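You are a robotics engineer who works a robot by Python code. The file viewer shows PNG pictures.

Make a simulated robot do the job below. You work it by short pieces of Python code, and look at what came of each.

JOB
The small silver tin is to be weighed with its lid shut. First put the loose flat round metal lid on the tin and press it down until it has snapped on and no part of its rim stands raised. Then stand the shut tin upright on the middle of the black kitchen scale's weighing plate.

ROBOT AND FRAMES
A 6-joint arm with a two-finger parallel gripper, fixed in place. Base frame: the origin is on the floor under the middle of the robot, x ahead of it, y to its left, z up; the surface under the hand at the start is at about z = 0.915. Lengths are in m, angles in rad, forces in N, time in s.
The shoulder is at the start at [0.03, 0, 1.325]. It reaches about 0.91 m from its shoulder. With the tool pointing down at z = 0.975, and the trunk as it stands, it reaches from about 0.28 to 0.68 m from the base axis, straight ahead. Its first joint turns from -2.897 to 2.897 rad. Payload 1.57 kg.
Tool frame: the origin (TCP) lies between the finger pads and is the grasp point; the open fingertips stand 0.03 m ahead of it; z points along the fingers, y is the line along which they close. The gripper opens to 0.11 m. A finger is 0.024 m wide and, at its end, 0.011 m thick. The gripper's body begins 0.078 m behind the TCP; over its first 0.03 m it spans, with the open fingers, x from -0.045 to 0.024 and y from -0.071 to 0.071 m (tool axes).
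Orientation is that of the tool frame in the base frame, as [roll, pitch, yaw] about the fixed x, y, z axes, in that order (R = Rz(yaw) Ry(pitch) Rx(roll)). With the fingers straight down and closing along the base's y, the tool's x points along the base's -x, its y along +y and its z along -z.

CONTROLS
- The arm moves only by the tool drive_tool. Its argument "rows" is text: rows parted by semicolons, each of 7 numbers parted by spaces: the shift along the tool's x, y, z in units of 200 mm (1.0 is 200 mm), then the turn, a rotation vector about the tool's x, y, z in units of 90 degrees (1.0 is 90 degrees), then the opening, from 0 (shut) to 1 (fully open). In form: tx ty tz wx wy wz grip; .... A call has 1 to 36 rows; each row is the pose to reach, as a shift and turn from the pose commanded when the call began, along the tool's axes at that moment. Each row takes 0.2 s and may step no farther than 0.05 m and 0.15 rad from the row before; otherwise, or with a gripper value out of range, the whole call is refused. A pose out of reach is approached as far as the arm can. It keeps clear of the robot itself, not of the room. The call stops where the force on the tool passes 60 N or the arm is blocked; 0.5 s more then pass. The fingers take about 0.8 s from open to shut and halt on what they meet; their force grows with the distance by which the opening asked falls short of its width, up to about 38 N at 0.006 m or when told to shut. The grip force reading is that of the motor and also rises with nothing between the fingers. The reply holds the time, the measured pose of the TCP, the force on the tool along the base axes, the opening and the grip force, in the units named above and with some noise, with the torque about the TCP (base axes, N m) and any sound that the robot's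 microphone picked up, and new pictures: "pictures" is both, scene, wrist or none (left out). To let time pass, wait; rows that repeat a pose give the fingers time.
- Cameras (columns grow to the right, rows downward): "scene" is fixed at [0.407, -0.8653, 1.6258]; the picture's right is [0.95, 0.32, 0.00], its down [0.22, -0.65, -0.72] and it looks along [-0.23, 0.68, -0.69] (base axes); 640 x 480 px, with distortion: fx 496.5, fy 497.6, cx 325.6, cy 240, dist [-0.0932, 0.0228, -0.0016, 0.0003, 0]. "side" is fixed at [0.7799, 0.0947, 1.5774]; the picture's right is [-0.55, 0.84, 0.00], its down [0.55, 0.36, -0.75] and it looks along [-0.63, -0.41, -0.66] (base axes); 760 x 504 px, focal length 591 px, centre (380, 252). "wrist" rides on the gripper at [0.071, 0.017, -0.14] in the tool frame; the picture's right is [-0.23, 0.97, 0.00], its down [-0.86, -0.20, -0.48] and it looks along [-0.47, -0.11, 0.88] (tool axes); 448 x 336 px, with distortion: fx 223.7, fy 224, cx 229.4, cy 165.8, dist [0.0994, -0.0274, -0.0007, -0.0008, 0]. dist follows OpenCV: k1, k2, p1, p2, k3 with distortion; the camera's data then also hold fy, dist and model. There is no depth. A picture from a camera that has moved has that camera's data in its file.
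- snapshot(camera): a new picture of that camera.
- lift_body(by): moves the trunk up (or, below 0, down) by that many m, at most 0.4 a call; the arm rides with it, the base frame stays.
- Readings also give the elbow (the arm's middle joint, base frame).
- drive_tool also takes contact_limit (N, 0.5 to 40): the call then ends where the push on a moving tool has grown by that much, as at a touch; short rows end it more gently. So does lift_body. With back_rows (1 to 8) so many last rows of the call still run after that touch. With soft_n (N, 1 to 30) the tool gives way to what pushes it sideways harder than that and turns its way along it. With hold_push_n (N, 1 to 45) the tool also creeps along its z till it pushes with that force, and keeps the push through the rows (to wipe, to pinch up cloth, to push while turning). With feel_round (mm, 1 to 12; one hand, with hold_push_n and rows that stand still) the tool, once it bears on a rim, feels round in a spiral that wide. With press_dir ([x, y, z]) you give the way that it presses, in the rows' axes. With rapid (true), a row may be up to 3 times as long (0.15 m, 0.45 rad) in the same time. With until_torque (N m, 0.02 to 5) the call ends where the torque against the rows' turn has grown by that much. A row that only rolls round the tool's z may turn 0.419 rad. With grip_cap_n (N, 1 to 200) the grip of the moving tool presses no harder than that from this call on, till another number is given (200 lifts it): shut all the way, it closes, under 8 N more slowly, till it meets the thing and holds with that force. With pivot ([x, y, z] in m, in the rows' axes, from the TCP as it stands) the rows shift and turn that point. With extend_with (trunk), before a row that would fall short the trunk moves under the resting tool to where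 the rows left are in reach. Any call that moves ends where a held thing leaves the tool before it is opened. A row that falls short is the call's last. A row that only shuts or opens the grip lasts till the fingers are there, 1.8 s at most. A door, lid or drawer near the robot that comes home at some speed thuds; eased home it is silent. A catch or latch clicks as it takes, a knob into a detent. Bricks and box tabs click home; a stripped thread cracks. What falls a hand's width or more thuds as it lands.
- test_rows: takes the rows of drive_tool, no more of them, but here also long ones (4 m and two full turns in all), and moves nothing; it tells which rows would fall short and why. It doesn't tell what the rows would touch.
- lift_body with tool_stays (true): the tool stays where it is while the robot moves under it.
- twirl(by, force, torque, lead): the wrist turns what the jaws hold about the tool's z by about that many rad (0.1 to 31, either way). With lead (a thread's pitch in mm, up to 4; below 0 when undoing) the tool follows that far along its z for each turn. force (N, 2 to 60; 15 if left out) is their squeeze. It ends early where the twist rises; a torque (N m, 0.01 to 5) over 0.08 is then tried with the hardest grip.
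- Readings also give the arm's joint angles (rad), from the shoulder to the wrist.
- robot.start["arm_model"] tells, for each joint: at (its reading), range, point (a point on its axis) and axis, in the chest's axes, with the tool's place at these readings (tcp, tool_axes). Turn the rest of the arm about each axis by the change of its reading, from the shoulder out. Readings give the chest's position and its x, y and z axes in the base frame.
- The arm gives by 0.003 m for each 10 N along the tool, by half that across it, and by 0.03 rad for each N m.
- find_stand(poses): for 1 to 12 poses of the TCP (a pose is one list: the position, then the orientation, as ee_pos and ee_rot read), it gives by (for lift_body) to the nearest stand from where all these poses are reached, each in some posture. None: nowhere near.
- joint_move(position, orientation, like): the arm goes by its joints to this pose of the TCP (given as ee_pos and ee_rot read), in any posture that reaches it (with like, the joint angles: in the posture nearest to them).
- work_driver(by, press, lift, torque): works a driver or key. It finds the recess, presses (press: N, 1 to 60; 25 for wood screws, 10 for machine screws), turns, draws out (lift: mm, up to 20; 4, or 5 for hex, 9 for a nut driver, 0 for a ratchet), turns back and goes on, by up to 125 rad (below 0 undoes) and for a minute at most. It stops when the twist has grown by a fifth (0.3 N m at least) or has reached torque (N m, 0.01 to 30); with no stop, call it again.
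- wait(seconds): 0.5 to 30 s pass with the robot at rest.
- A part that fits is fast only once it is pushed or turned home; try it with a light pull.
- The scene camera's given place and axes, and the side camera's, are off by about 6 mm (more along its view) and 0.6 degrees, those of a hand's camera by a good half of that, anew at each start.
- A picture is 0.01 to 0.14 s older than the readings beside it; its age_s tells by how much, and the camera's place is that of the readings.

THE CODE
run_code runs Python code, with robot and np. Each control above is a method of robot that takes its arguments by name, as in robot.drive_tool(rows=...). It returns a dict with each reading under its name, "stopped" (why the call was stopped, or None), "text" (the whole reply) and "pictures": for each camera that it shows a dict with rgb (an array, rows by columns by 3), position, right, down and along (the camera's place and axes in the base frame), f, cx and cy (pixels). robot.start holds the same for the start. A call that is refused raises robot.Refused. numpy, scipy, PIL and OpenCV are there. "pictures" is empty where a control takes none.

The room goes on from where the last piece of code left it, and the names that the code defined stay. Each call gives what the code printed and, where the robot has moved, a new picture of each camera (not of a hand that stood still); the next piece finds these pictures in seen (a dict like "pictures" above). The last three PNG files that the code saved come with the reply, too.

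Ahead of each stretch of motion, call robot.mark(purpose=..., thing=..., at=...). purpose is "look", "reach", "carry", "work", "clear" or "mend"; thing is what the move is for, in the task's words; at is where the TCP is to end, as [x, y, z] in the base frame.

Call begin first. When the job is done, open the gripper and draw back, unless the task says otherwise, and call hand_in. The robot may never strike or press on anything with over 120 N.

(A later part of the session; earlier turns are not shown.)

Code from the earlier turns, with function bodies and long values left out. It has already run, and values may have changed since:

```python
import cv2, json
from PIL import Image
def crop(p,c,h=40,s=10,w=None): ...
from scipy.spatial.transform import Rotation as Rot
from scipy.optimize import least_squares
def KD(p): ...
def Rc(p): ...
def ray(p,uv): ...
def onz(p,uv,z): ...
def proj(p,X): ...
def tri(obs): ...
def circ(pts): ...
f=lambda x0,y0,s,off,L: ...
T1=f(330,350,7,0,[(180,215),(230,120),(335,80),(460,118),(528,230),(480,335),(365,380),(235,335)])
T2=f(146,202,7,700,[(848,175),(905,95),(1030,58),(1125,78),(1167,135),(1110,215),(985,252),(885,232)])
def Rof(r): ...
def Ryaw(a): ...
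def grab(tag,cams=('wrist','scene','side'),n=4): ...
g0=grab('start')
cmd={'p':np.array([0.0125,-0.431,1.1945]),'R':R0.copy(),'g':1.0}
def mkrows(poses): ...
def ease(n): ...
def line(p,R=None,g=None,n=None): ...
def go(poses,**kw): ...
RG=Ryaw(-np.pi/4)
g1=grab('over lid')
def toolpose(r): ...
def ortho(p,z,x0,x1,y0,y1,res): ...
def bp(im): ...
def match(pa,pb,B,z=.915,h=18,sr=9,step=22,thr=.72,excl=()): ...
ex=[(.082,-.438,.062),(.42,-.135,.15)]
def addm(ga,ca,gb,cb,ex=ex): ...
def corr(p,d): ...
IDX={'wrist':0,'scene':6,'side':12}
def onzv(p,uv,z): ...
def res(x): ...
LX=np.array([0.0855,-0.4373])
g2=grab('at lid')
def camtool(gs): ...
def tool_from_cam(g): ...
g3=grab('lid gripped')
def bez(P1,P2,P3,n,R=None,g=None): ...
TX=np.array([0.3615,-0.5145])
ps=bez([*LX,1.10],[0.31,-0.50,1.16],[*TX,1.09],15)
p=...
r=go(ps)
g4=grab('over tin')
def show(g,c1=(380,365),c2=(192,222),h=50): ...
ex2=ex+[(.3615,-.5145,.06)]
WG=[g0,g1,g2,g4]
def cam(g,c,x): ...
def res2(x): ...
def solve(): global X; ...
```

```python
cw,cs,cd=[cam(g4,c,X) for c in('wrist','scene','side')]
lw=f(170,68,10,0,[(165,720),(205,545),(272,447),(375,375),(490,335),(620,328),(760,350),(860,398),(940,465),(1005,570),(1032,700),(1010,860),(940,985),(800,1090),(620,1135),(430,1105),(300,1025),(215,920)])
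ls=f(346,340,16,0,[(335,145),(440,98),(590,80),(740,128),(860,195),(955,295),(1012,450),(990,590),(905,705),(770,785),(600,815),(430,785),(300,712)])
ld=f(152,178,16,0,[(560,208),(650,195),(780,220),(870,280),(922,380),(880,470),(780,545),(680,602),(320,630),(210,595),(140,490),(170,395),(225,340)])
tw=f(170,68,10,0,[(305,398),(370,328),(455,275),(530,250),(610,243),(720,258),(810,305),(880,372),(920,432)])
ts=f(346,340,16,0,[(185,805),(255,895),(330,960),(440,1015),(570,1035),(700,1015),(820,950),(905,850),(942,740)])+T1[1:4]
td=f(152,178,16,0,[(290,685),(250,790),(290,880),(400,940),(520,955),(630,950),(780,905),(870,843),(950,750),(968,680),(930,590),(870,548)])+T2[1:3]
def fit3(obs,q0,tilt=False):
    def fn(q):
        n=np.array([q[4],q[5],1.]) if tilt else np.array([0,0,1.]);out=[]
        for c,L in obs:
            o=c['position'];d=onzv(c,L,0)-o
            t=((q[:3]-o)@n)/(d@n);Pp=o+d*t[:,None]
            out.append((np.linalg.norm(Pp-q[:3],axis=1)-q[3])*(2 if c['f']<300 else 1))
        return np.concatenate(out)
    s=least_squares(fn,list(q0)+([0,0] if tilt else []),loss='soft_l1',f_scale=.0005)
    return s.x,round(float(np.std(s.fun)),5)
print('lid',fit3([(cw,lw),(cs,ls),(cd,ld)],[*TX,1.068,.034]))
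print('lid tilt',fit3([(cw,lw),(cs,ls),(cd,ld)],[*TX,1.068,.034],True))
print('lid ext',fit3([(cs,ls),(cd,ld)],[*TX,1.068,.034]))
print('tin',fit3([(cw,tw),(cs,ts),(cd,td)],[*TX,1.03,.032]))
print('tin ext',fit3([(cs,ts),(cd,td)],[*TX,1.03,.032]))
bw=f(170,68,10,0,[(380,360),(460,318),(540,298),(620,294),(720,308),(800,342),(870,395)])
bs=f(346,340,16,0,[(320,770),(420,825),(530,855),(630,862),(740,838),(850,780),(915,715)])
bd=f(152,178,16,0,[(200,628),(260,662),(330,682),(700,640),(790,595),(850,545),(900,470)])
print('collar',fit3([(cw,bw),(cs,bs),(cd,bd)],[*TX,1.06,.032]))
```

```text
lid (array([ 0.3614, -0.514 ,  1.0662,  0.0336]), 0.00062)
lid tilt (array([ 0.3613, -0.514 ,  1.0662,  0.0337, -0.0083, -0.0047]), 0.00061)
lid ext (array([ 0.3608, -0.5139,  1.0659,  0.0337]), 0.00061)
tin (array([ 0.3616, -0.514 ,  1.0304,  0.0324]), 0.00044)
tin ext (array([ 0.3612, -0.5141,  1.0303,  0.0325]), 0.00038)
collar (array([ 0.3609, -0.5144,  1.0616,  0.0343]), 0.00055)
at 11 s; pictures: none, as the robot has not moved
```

```python
TX=np.array([0.3617,-0.5145])
robot.mark(purpose='carry',thing='flat round metal lid',at=[*TX,1.057])
zs=[1.086,1.081,1.076,1.071,1.067,1.064]+list(np.arange(1.062,1.0505,-.0012))
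r=go([(np.r_[TX,z],RG,0) for z in zs],contact_limit=4)
if r['stopped']: cmd['p']=np.r_[TX,r['ee_pos'][2]]
g5=grab('touch tin'); g5['r']=r
print(tool_from_cam(g5))
def show2(g,c1=(382,384),c2=(190,222)):
    Image.fromarray(crop(g['wrist'],(230,128),60,8)).save('w.png')
    Image.fromarray(np.hstack([crop(g['scene'],c1,36,11),crop(g['side'],c2,36,11)])).save('f.png')
show2(g5)
```

```text
time: 13.3
ee_pos: [0.3618, -0.5137, 1.0593]
ee_rot: [3.14, 0.0, 2.357]
contact_force: [0.6, -0.2, 0.6]
torque: [-0.04, 0.0, -0.01]
width: 0.0677
grasp_force: 27.0
joint angles: [0.998, 1.119, 0.0, 1.019, -0.321, 1.176, -0.538]
elbow: [0.2093, -0.2736, 1.4402]
joints allow a turn about the tool's z of: [3.491, -2.443]
trunk travel left (down, up): [-0.319, 0.271]
chest position: [0.0004, -0.0002, 1.326]
chest axes: [[1.0, 0.0, 0.0], [0.0, 1.0, -0.0001], [0.0, 0.0001, 1.0]]
stopped in row 11: the force on the tool changed by as much as was asked; the commanded pose now lies on the row's line, as far along as the tool got
STOPPED stopped in row 11: the force on the tool changed by as much as was asked; the commanded pose now lies on the row's line, as far along as the tool got
(array([ 0.3617, -0.5132,  1.0602]), array([[-0.7061,  0.7081,  0.0008],
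       [ 0.7081,  0.7061,  0.0003],
       [-0.0003,  0.0008, -1.    ]]))
at 13 s; pictures: scene, wrist, side, w.png, f.png
```

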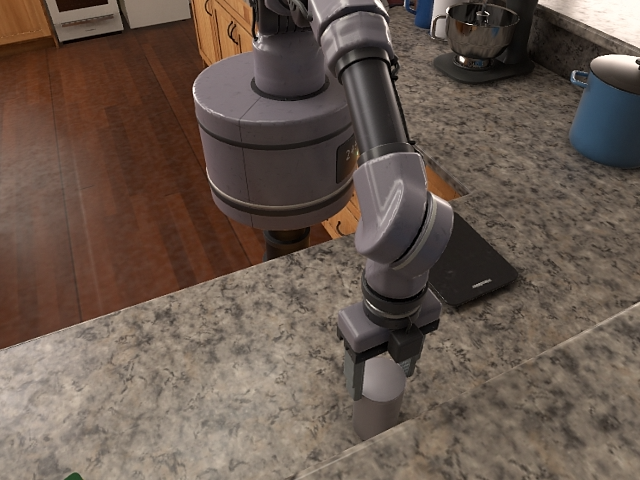

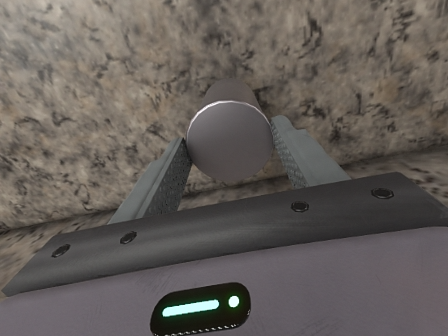

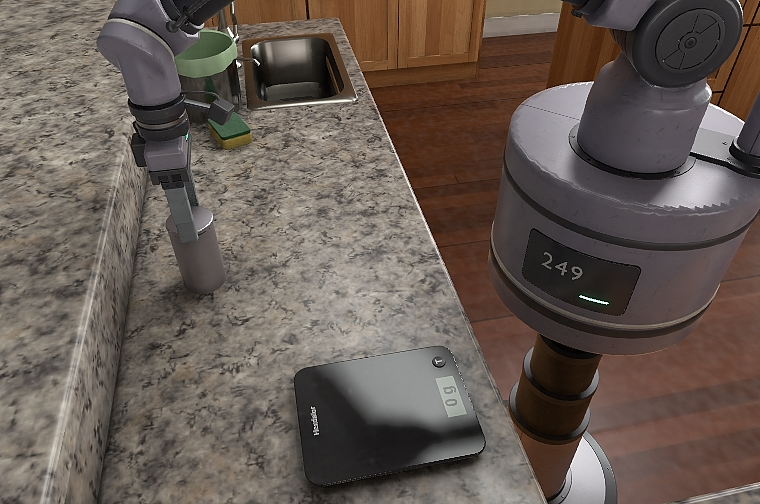

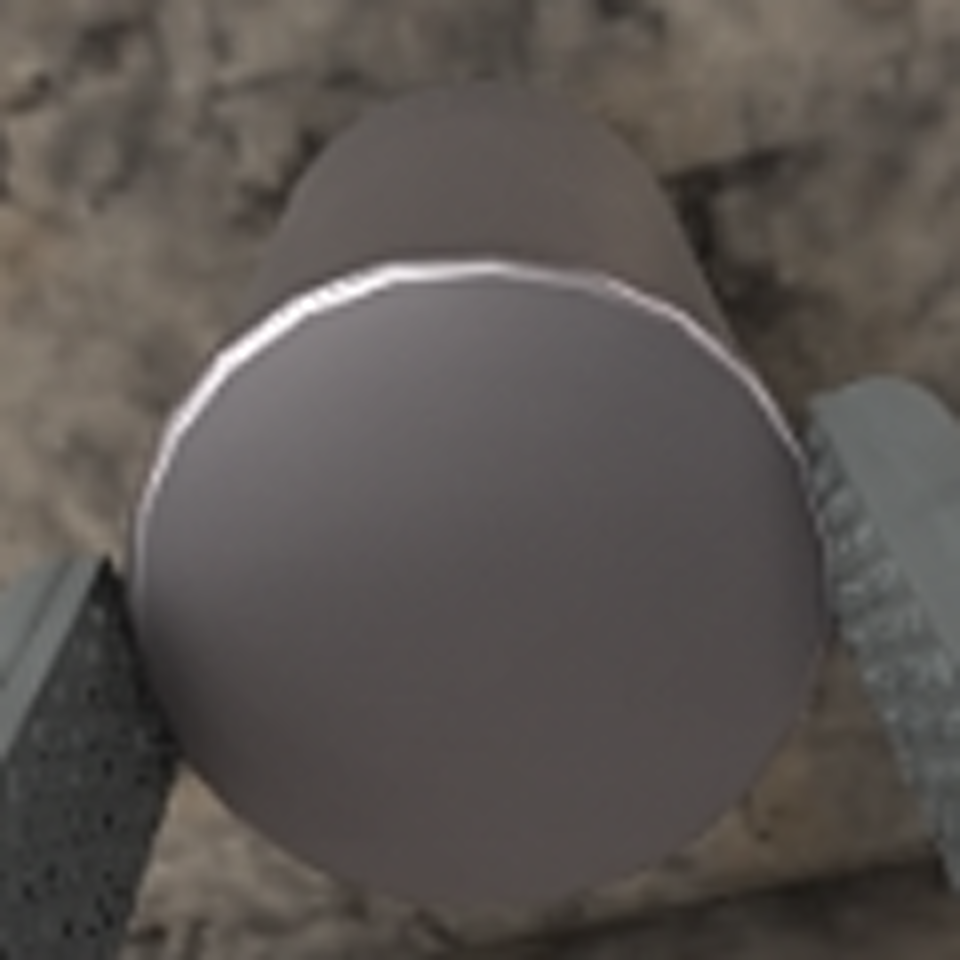

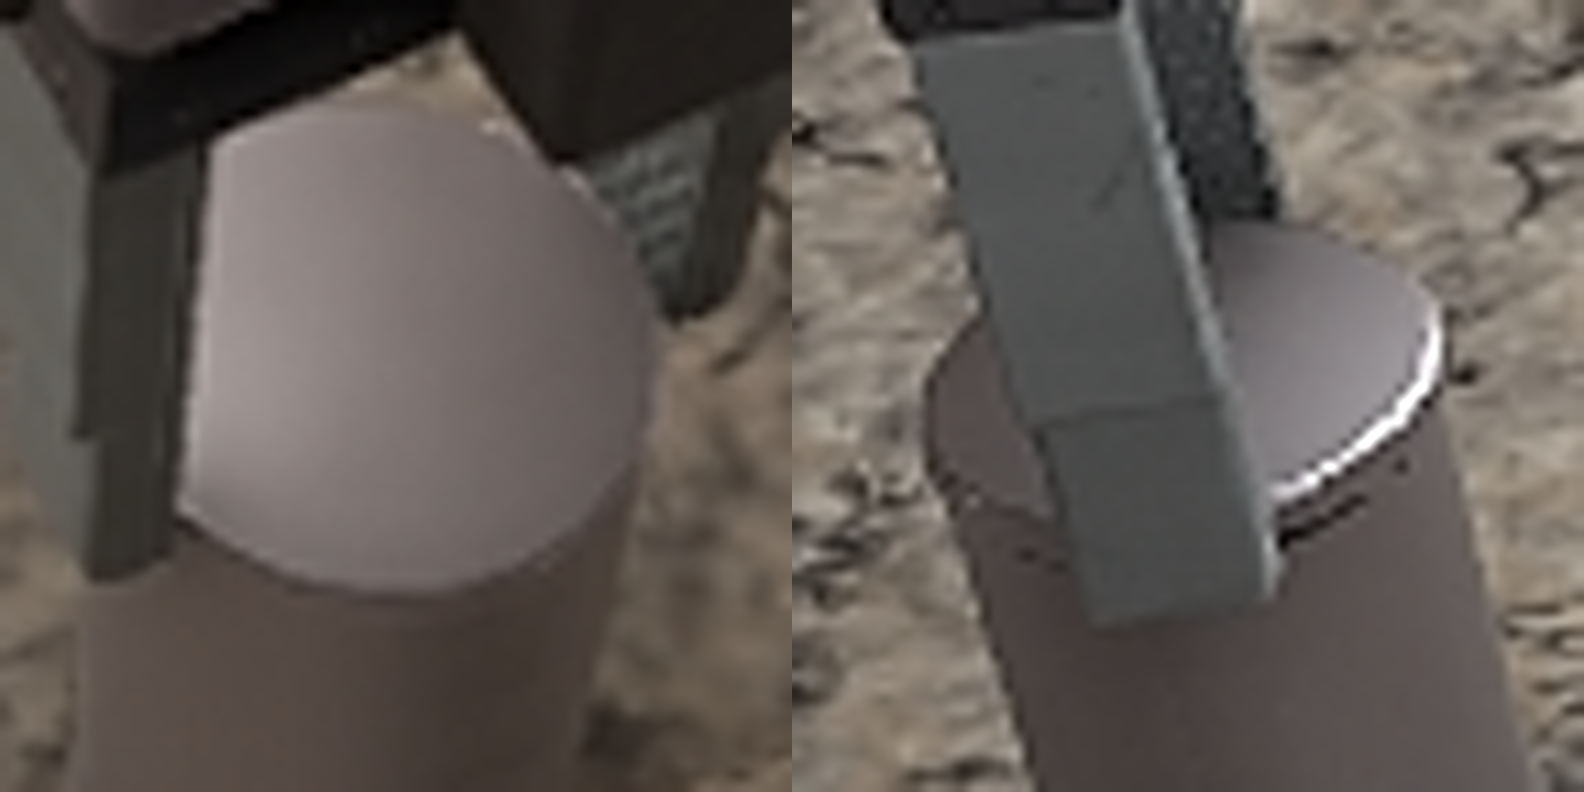

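```python
addm(g5,'wrist',g0,'scene',ex2);addm(g5,'wrist',g4,'wrist',ex2); WG.append(g5); solve()
cw,cs,cd=[cam(g5,c,X) for c in('wrist','scene','side')]
ls5=f(346,348,11,0,[(215,143),(290,112),(370,100),(470,125),(560,180),(630,260),(660,360),(635,465),(570,540),(480,585),(390,594),(280,572),(190,520)])
ld5=f(154,186,11,792,[(1215,222),(1280,218),(1360,240),(1420,278),(1448,335),(1420,405),(1350,465),(1280,502),(1040,522),(970,500),(920,425),(935,365),(975,322)])
print('lid',fit3([(cw,lw),(cs,ls5),(cd,ld5)],[*TX,1.036,.034]))
print('lid tilt',fit3([(cw,lw),(cs,ls5),(cd,ld5)],[*TX,1.036,.034],True))
print('lid ext',fit3([(cs,ls5),(cd,ld5)],[*TX,1.036,.034]))
print('tin',fit3([(cam(g4,'wrist',X),tw),(cs,ts),(cd,td)],[*TX,1.03,.032]))
c4=cam(g4,'wrist',X); l4=fit3([(c4,lw),(cs,ls),(cd,ld)],[*TX,1.068,.034])[0][:3]
print('lid carried by wrist cam',cw['position']+Rc(cw).T@Rc(c4)@(l4-c4['position']))
Image.fromarray(np.hstack([crop(g4['side'],(196,252),50,7),crop(g5['side'],(196,252),50,7)])).save('a.png')
```

```text
touch tin wrist start scene 50
touch tin wrist over tin wrist 126
[[ 0.      0.0041  0.0033 -0.0045 -0.0021  0.0038]
 [ 0.      0.0098  0.0096 -0.0085  0.0019  0.0044]
 [ 0.0012  0.0008  0.001   0.0032  0.0005 -0.0008]] 0.9162976091404769
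[[ 0.0008  0.0006 -0.0004  0.0007  0.0009 -0.0015]
 [ 0.0008  0.0005 -0.     -0.0004 -0.      0.0001]
 [-0.0009 -0.0005 -0.0001  0.0003 -0.001   0.0001]
 [ 0.0004 -0.      0.0011 -0.0013  0.0011  0.001 ]
 [-0.0015 -0.0001  0.     -0.0003 -0.0015  0.0011]] 0.14565901456362051
lid (array([ 0.3618, -0.5134,  1.0377,  0.0336]), 0.00063)
lid tilt (array([ 0.3618, -0.5134,  1.0377,  0.0336, -0.0008, -0.001 ]), 0.00063)
lid ext (array([ 0.361 , -0.5137,  1.0373,  0.0336]), 0.00048)
tin (array([ 0.3621, -0.514 ,  1.0305,  0.0325]), 0.00045)
lid carried by wrist cam [ 0.3619 -0.5134  1.0374]
at 13 s; pictures: a.png
```

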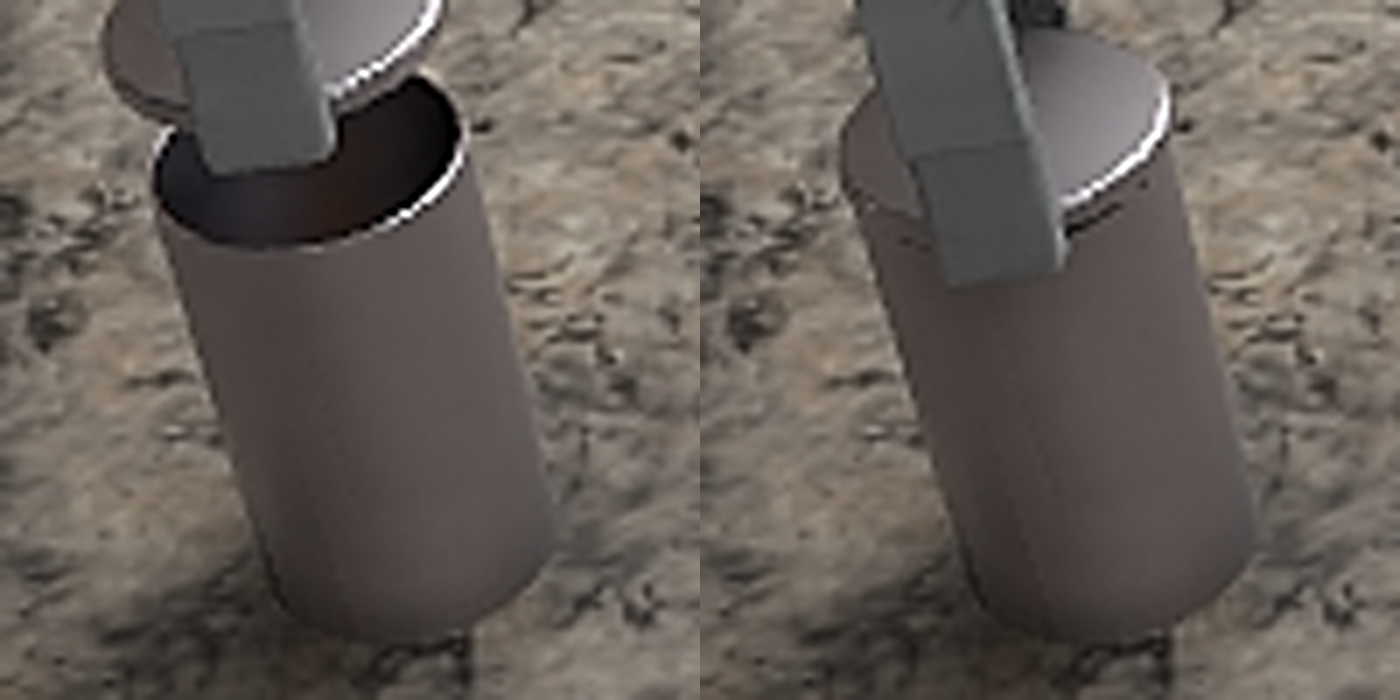

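```python
robot.mark(purpose='work',thing='flat round metal lid',at=[*TX,1.053])
r=go([(cmd['p'],RG,0)]*5,hold_push_n=14,grip_cap_n=200)
g6=grab('press14'); g6['r']=r
print(tool_from_cam(g6))
show2(g6)
```

```text
time: 14.4
ee_pos: [0.3623, -0.514, 1.0569]
ee_rot: [-3.135, 0.006, 2.356]
contact_force: [-0.3, 0.3, 13.8]
mean force: [0.22, 0.04, 9.85]
torque: [-0.14, 0.16, 0.0]
width: 0.0673
grasp_force: 37.2
joint angles: [0.997, 1.126, 0.0, 1.016, -0.325, 1.169, -0.529]
elbow: [0.2067, -0.2719, 1.4421]
joints allow a turn about the tool's z of: [3.491, -2.443]
trunk travel left (down, up): [-0.319, 0.271]
chest position: [-0.0006, 0.0004, 1.3256]
chest axes: [[1.0, 0.0, 0.0005], [0.0, 1.0, -0.0009], [-0.0005, 0.0009, 1.0]]
heard: snap
(array([ 0.3611, -0.5159,  1.0581]), array([[-0.707 ,  0.7072,  0.001 ],
       [ 0.7072,  0.707 , -0.0077],
       [-0.0061, -0.0048, -1.    ]]))
at 14 s; pictures: scene, wrist, side, w.png, f.png
```

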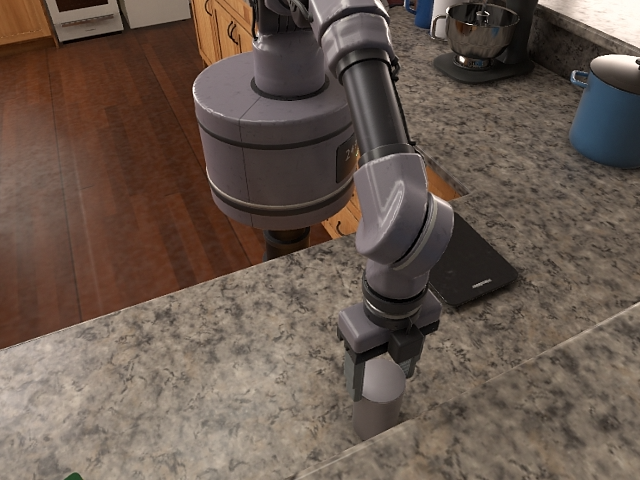

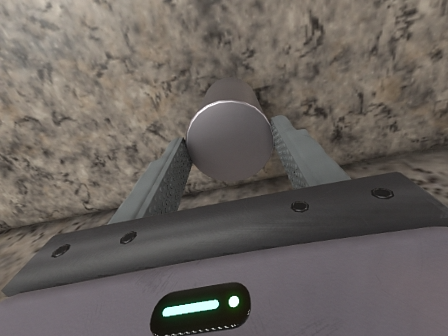

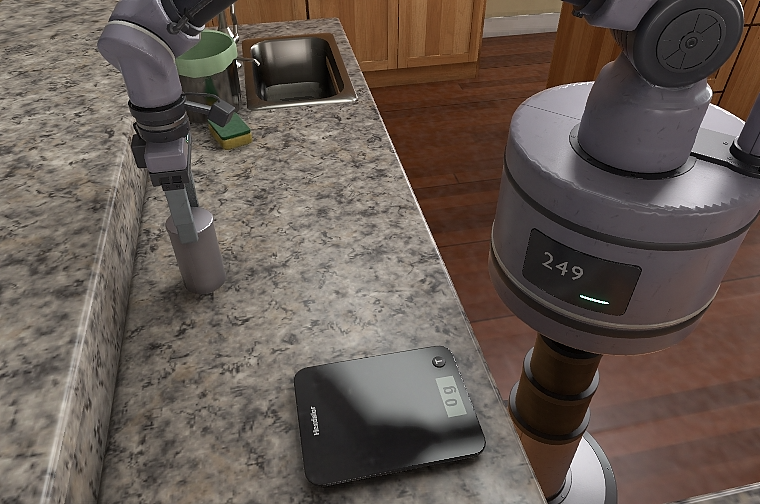

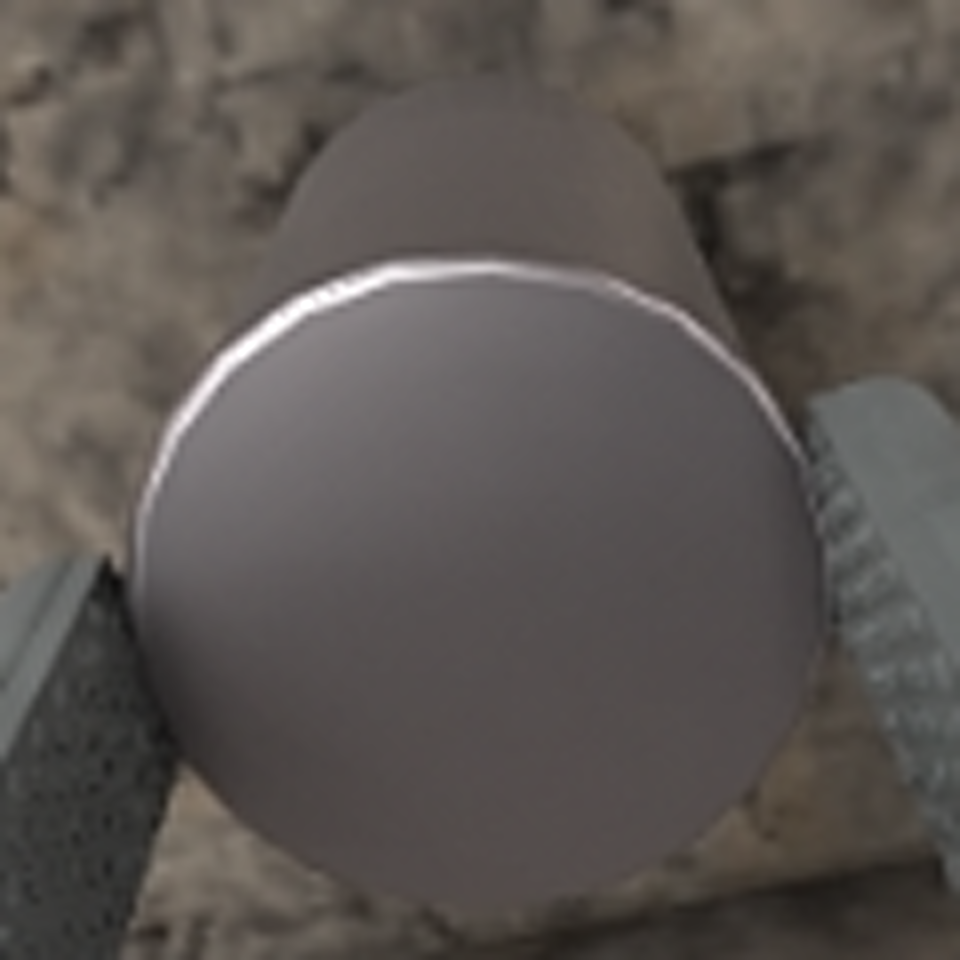

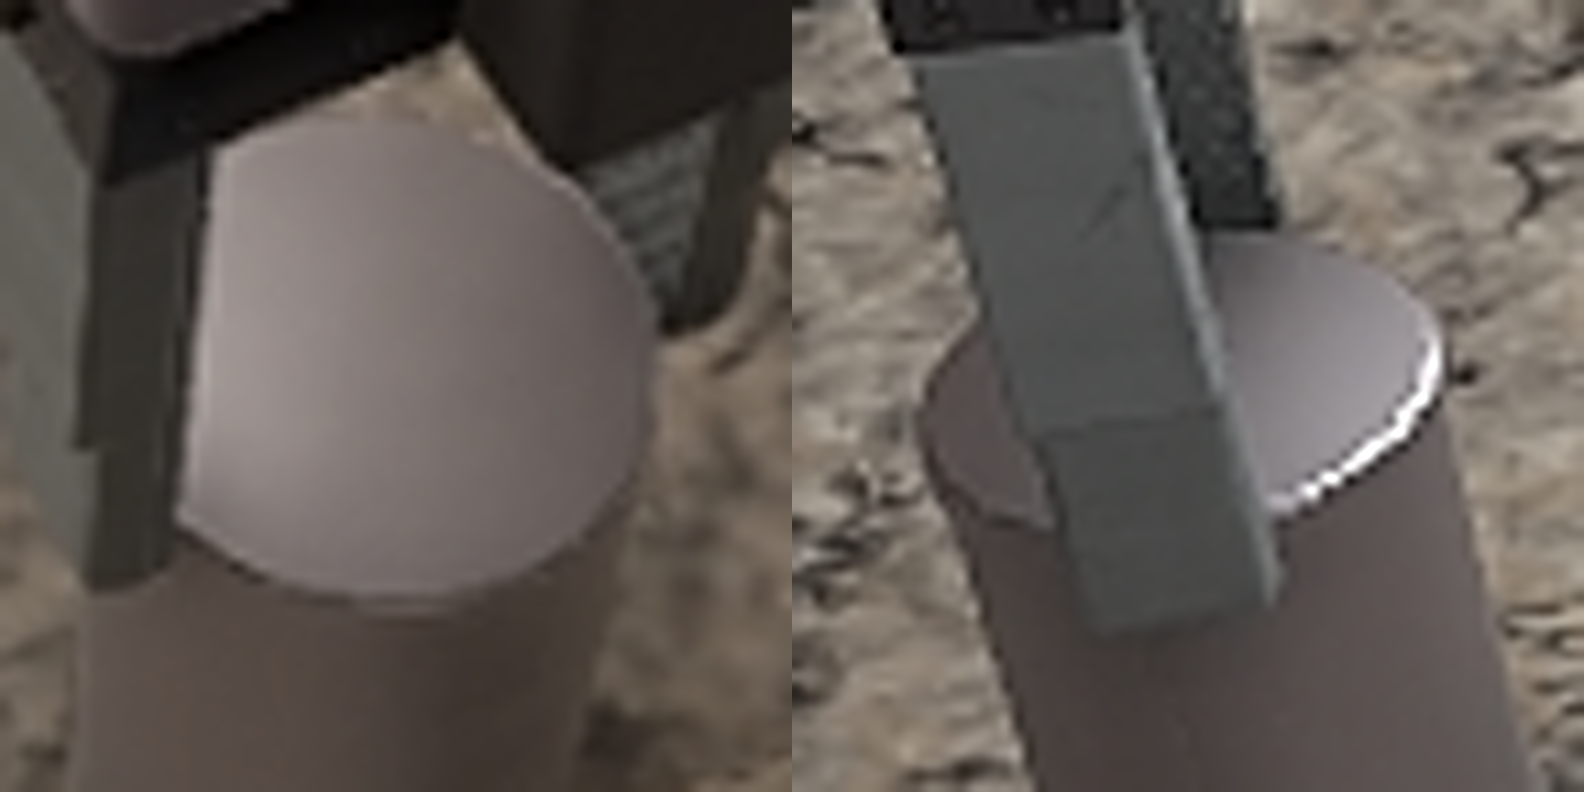

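```python
robot.mark(purpose='work',thing='flat round metal lid',at=[*TX,1.055])
r=go([(cmd['p'],RG,0)]*6,hold_push_n=32)
g7=grab('press32'); g7['r']=r
print(tool_from_cam(g7))
show2(g7)
```

```text
time: 16.1
ee_pos: [0.3618, -0.5137, 1.0573]
ee_rot: [3.141, 0.011, 2.356]
contact_force: [-0.2, 1.7, 31.2]
mean force: [0.06, 1.31, 28.17]
torque: [0.02, -0.02, -0.02]
width: 0.0674
grasp_force: 37.6
joint angles: [0.998, 1.131, 0.0, 1.009, -0.316, 1.166, -0.534]
elbow: [0.208, -0.2745, 1.4388]
joints allow a turn about the tool's z of: [3.491, -2.443]
trunk travel left (down, up): [-0.319, 0.271]
chest position: [-0.0008, 0.0021, 1.327]
chest axes: [[1.0, 0.0, 0.0013], [0.0, 1.0, -0.002], [-0.0013, 0.002, 1.0]]
(array([ 0.3609, -0.5139,  1.0563]), array([[-0.7076,  0.7066,  0.0077],
       [ 0.7066,  0.7076, -0.0054],
       [-0.0093,  0.0017, -1.    ]]))
at 16 s; pictures: scene, wrist, side, w.png, f.png
```

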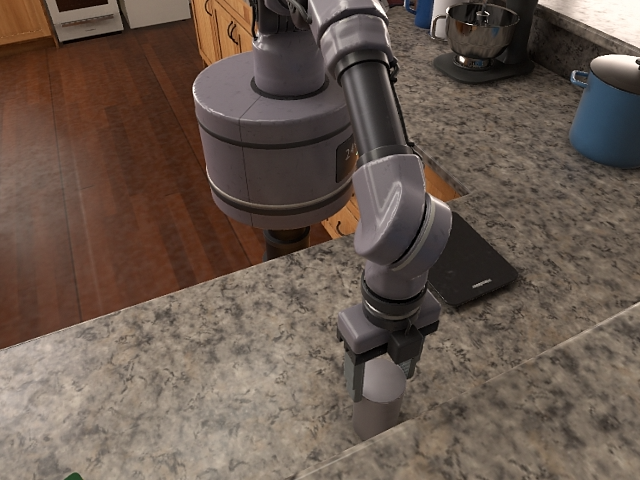

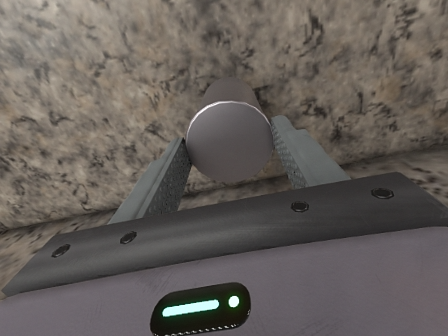

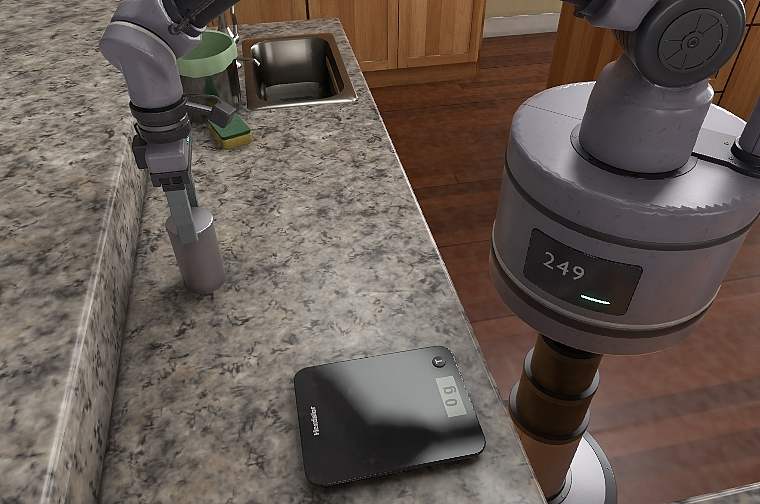

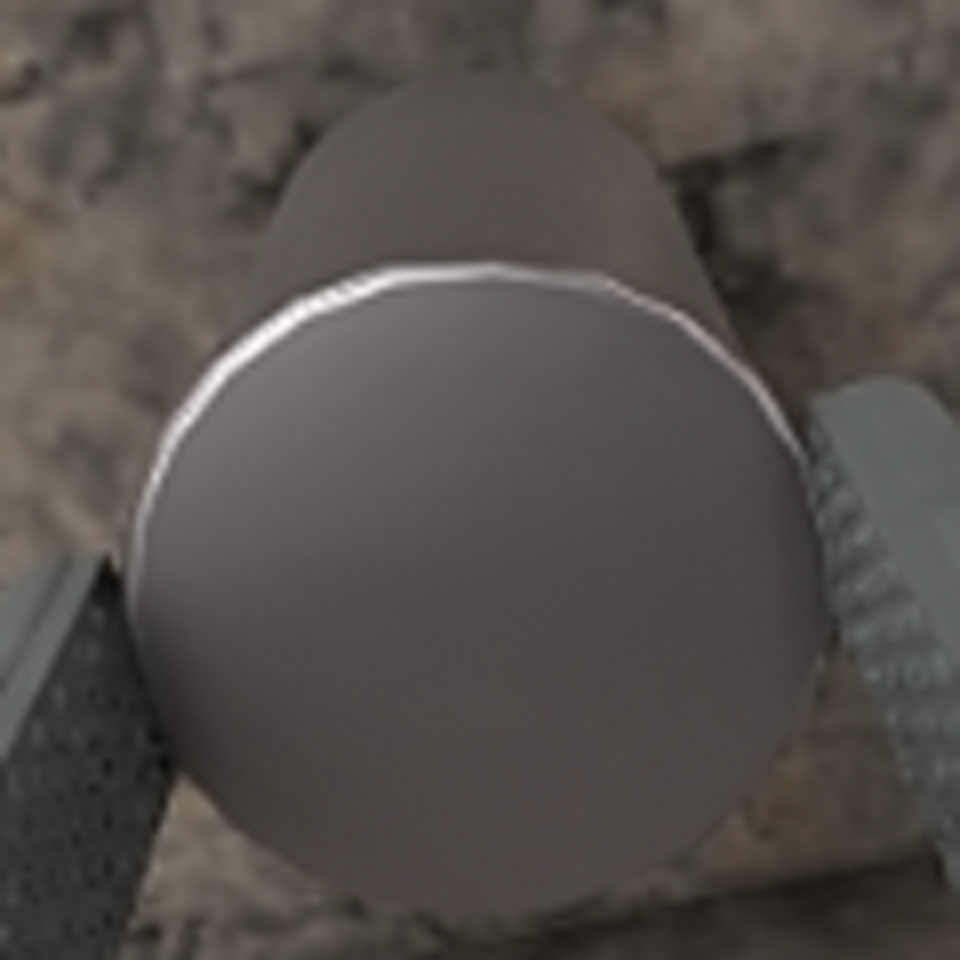

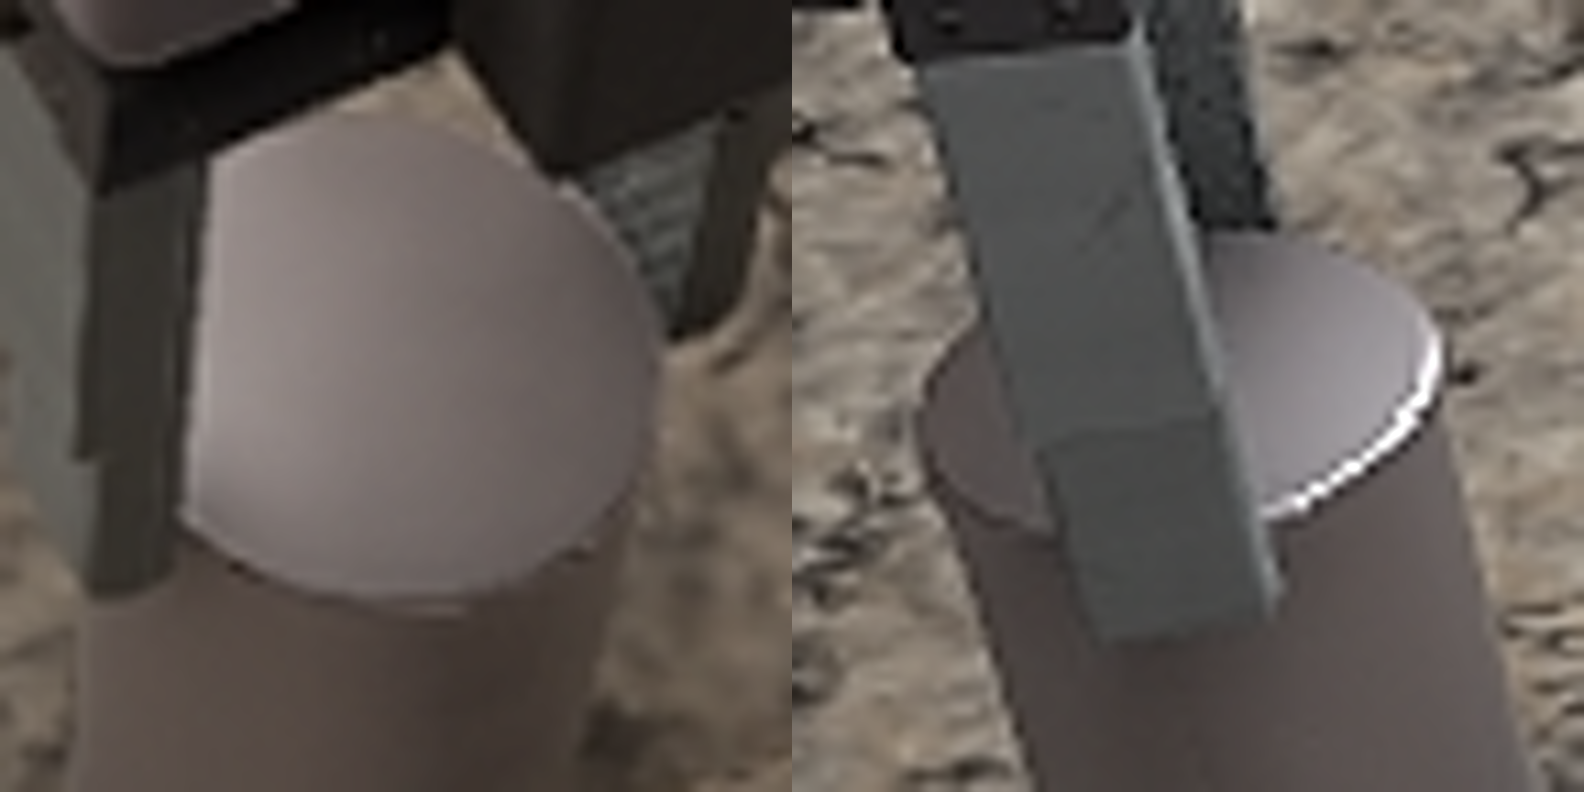

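```python
from scipy.ndimage import map_coordinates, gaussian_filter1d
def edgepts(p,c,q,angs,span=2.0):
    im=p['rgb'].astype(float);out=[]
    for a in angs:
        e=np.array([np.cos(a),np.sin(a),0]);t=np.array([-np.sin(a),np.cos(a),0])
        u=proj(c,q[:3]+q[3]*e)[0];tt=proj(c,q[:3]+q[3]*e+1e-4*t)[0]-u;tt/=np.linalg.norm(tt)
        n=np.array([tt[1],-tt[0]]); 
        if n@(u-proj(c,q[:3])[0])<0:n=-n
        out.append((u,n))
    return out
def unwrap(p,c,q,span=7):
    angs=np.radians(np.arange(0,360,.5));E=edgepts(p,c,q,angs);s=np.arange(-span,span,.1)
    U=np.array([u+s[:,None]*n for u,n in E])
    return np.stack([map_coordinates(p['rgb'][...,k].astype(float),[U[...,1].T,U[...,0].T],order=3) for k in range(3)],-1)
q=np.array([0.3618,-0.5138,1.036,.0336])
rows=[]
for cn in('scene','side'):
    for g in(g5,g6,g7):
        u=unwrap(g[cn],cam(g,cn,X),q); u=np.clip(u*1.7,0,255); u[70,::6]=(0,255,0); rows.append(u); rows.append(np.zeros((4,720,3)))
Image.fromarray(cv2.resize(np.vstack(rows).astype(np.uint8),None,fx=2,fy=1.4)).save('a.png')
def enh(im): return np.clip((im.astype(float)-30)*2.2,0,255).astype(np.uint8)
Image.fromarray(np.vstack([np.hstack([enh(crop(g['scene'],(382,384),30,9)) for g in(g5,g6,g7)]),np.hstack([enh(crop(g['side'],(190,222),30,9)) for g in(g5,g6,g7)])])).save('b.png')
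Image.fromarray(np.hstack([enh(crop(g['wrist'],(230,135),54,5)) for g in(g5,g6,g7)])).save('c.png')
```

```text
at 16 s; pictures: a.png, b.png, c.png
```

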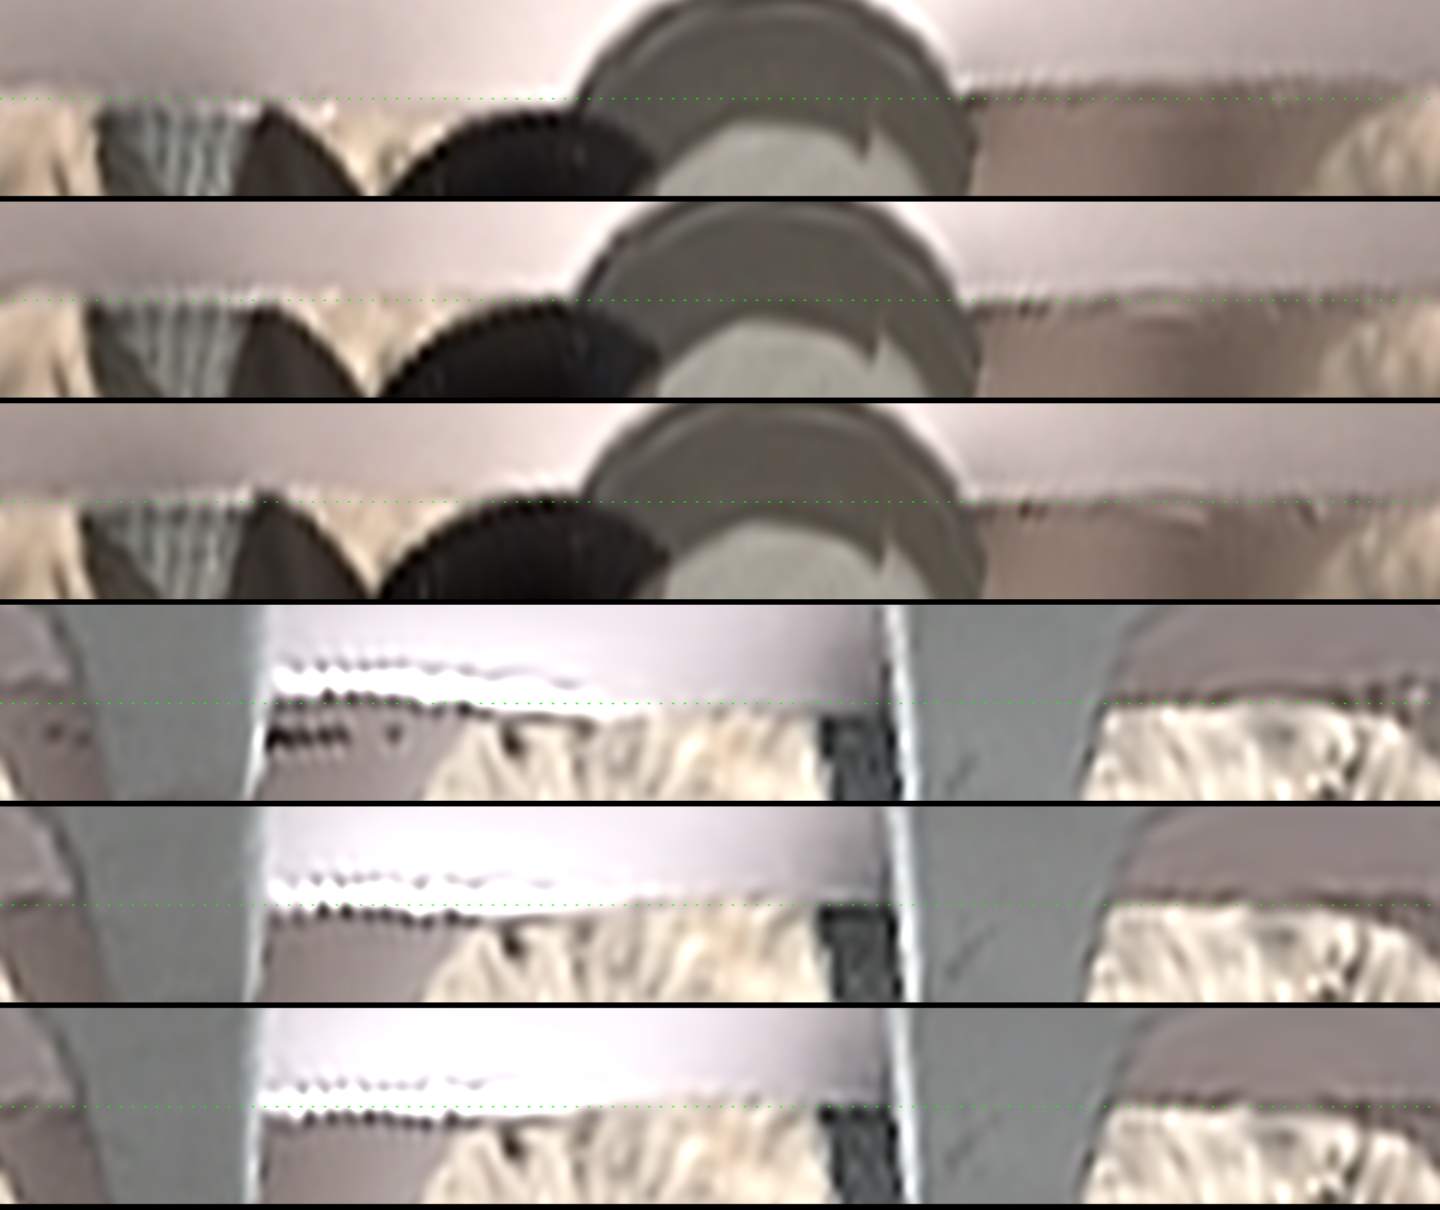

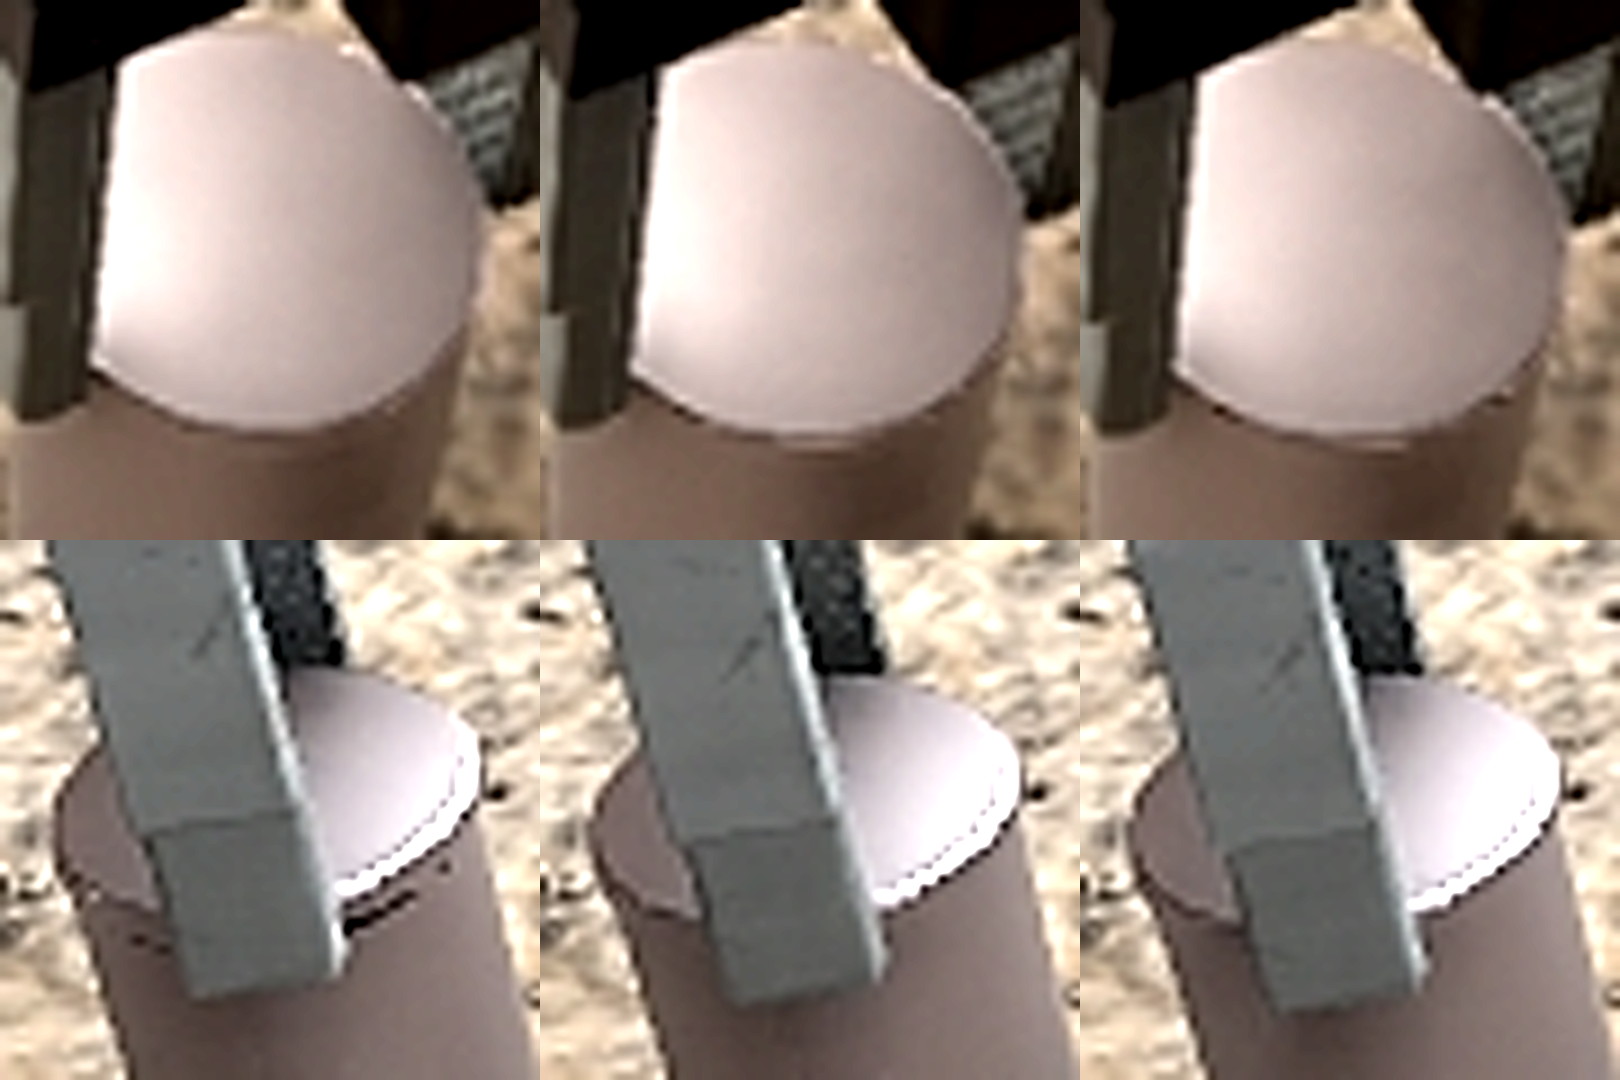

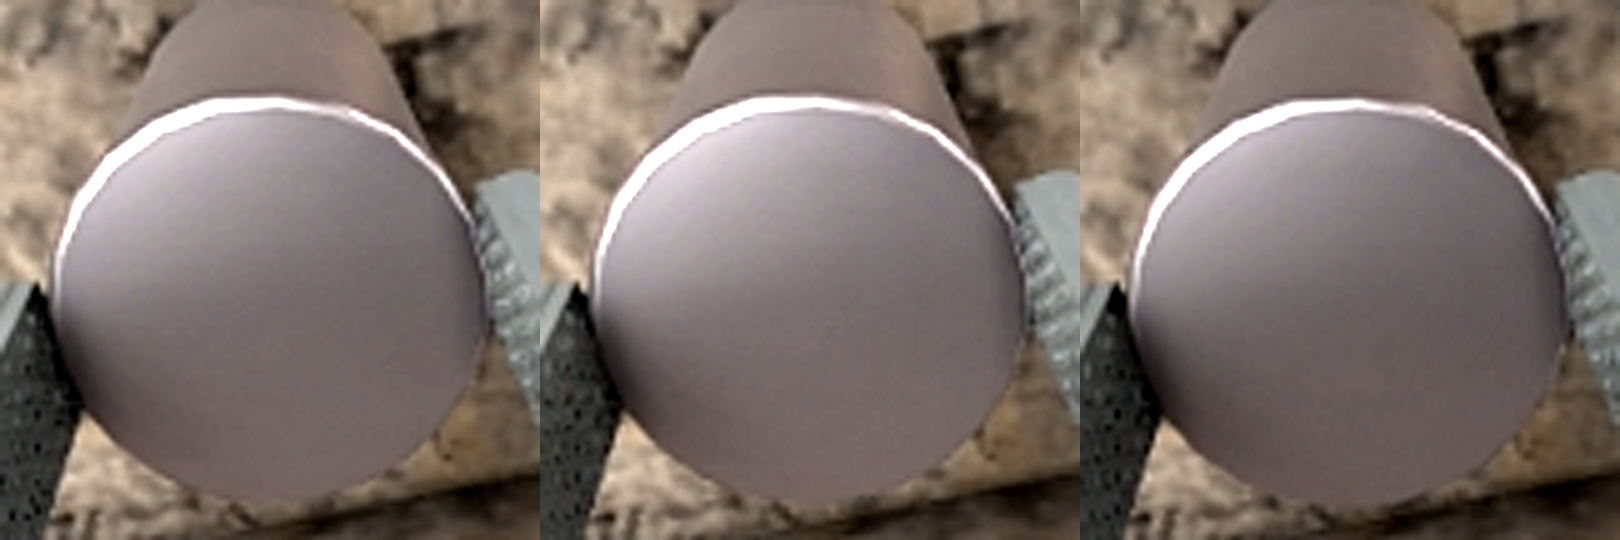

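```python
def gray(p): return p['rgb'].astype(float).mean(2)
def edge(p,c,q,secs,sign,lo=-2.2,hi=2.2,ch=None):
    im=gray(p) if ch is None else ch(p['rgb'].astype(float)); pts=[]
    for a0 in secs:
        angs=np.radians(np.arange(a0-5,a0+5,.5));E=edgepts(p,c,q,angs);s=np.arange(-5,5,.05)
        U=np.array([u+s[:,None]*n for u,n in E])
        pr=map_coordinates(im,[U[...,1],U[...,0]],order=3).mean(0)
        d=gaussian_filter1d(pr,8,order=1)*sign; d[(s<lo)|(s>hi)]=-1e9
        pts.append(s[d.argmax()])
    return np.array(pts)
SEC={'scene':[([32,42,52],-1),([125,135],-1),(list(range(250,335,10)),-1)],
     'side':[([355,5,12],-1),([75,85,95,105,115,125],-1),([213],-1),([285,295,305,315],1)]}
def rigid(ga,gb):
    A=[];b=[]
    for cn in SEC:
        c=cam(ga,cn,X)
        for secs,sg in SEC[cn]:
            ea=edge(ga[cn],c,q,secs,sg);eb=edge(gb[cn],c,q,secs,sg)
            print(cn,secs,(eb-ea).round(2))
            for a,d in zip(secs,eb-ea):
                a=np.radians(a);e=np.array([np.cos(a),np.sin(a),0]);P0=q[:3]+q[3]*e;u,n=edgepts(ga[cn],c,q,[a])[0]
                J=[(proj(c,P0+1e-3*v)[0]-u)@n for v in np.eye(3)]
                A.append(J+[J[2]*(e@RG[:,0]),J[2]*(e@RG[:,1])]);b.append(d)
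    A=np.array(A);b=np.array(b);x=np.linalg.lstsq(A,b,rcond=None)[0];s=np.std(A@x-b)
    print('dx dy dz, extra dz at +toolx, +tooly (mm)',x,'sd',s*np.sqrt(np.diag(np.linalg.inv(A.T@A))))
rigid(g5,g6);rigid(g5,g7);rigid(g6,g7)
```

```text
scene [32, 42, 52] [-0.25 -0.5  -0.85]
scene [125, 135] [-0.8  -0.85]
scene [250, 260, 270, 280, 290, 300, 310, 320, 330] [0.75 0.9  0.8  0.65 0.2  0.4  0.7  0.9  0.85]
side [355, 5, 12] [-0.9  0.9  0.9]
side [75, 85, 95, 105, 115, 125] [0.85 0.9  0.85 0.85 0.65 0.35]
side [213] [-0.9]
side [285, 295, 305, 315] [-0.4  -0.2  -0.15  0.55]
dx dy dz, extra dz at +toolx, +tooly (mm) [ 0.0984 -0.3666 -1.5359 -0.6844  0.0688] sd [0.1766 0.1413 0.1719 0.2465 0.2803]
scene [32, 42, 52] [-0.4 -0.5 -0.8]
scene [125, 135] [-1.3  -1.25]
scene [250, 260, 270, 280, 290, 300, 310, 320, 330] [0.7  0.85 0.8  0.8  0.25 0.55 1.2  1.15 1.  ]
side [355, 5, 12] [-0.65  1.2   1.35]
side [75, 85, 95, 105, 115, 125] [1.1  1.15 1.1  0.9  0.7  0.25]
side [213] [-0.85]
side [285, 295, 305, 315] [-0.3 -0.1  0.   0.6]
dx dy dz, extra dz at +toolx, +tooly (mm) [ 0.3958 -0.4834 -1.7658 -0.8014 -0.2774] sd [0.1804 0.1443 0.1756 0.2518 0.2863]
scene [32, 42, 52] [-0.15  0.    0.05]
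scene [125, 135] [-0.5 -0.4]
scene [250, 260, 270, 280, 290, 300, 310, 320, 330] [-0.05 -0.05  0.    0.15  0.05  0.15  0.5   0.25  0.15]
side [355, 5, 12] [0.25 0.3  0.45]
side [75, 85, 95, 105, 115, 125] [ 0.25  0.25  0.25  0.05  0.05 -0.1 ]
side [213] [0.05]
side [285, 295, 305, 315] [0.1  0.1  0.15 0.05]
dx dy dz, extra dz at +toolx, +tooly (mm) [ 0.2974 -0.1168 -0.2299 -0.117  -0.3463] sd [0.05   0.04   0.0487 0.0698 0.0794]
at 16 s; pictures: none, as the robot has not moved
```

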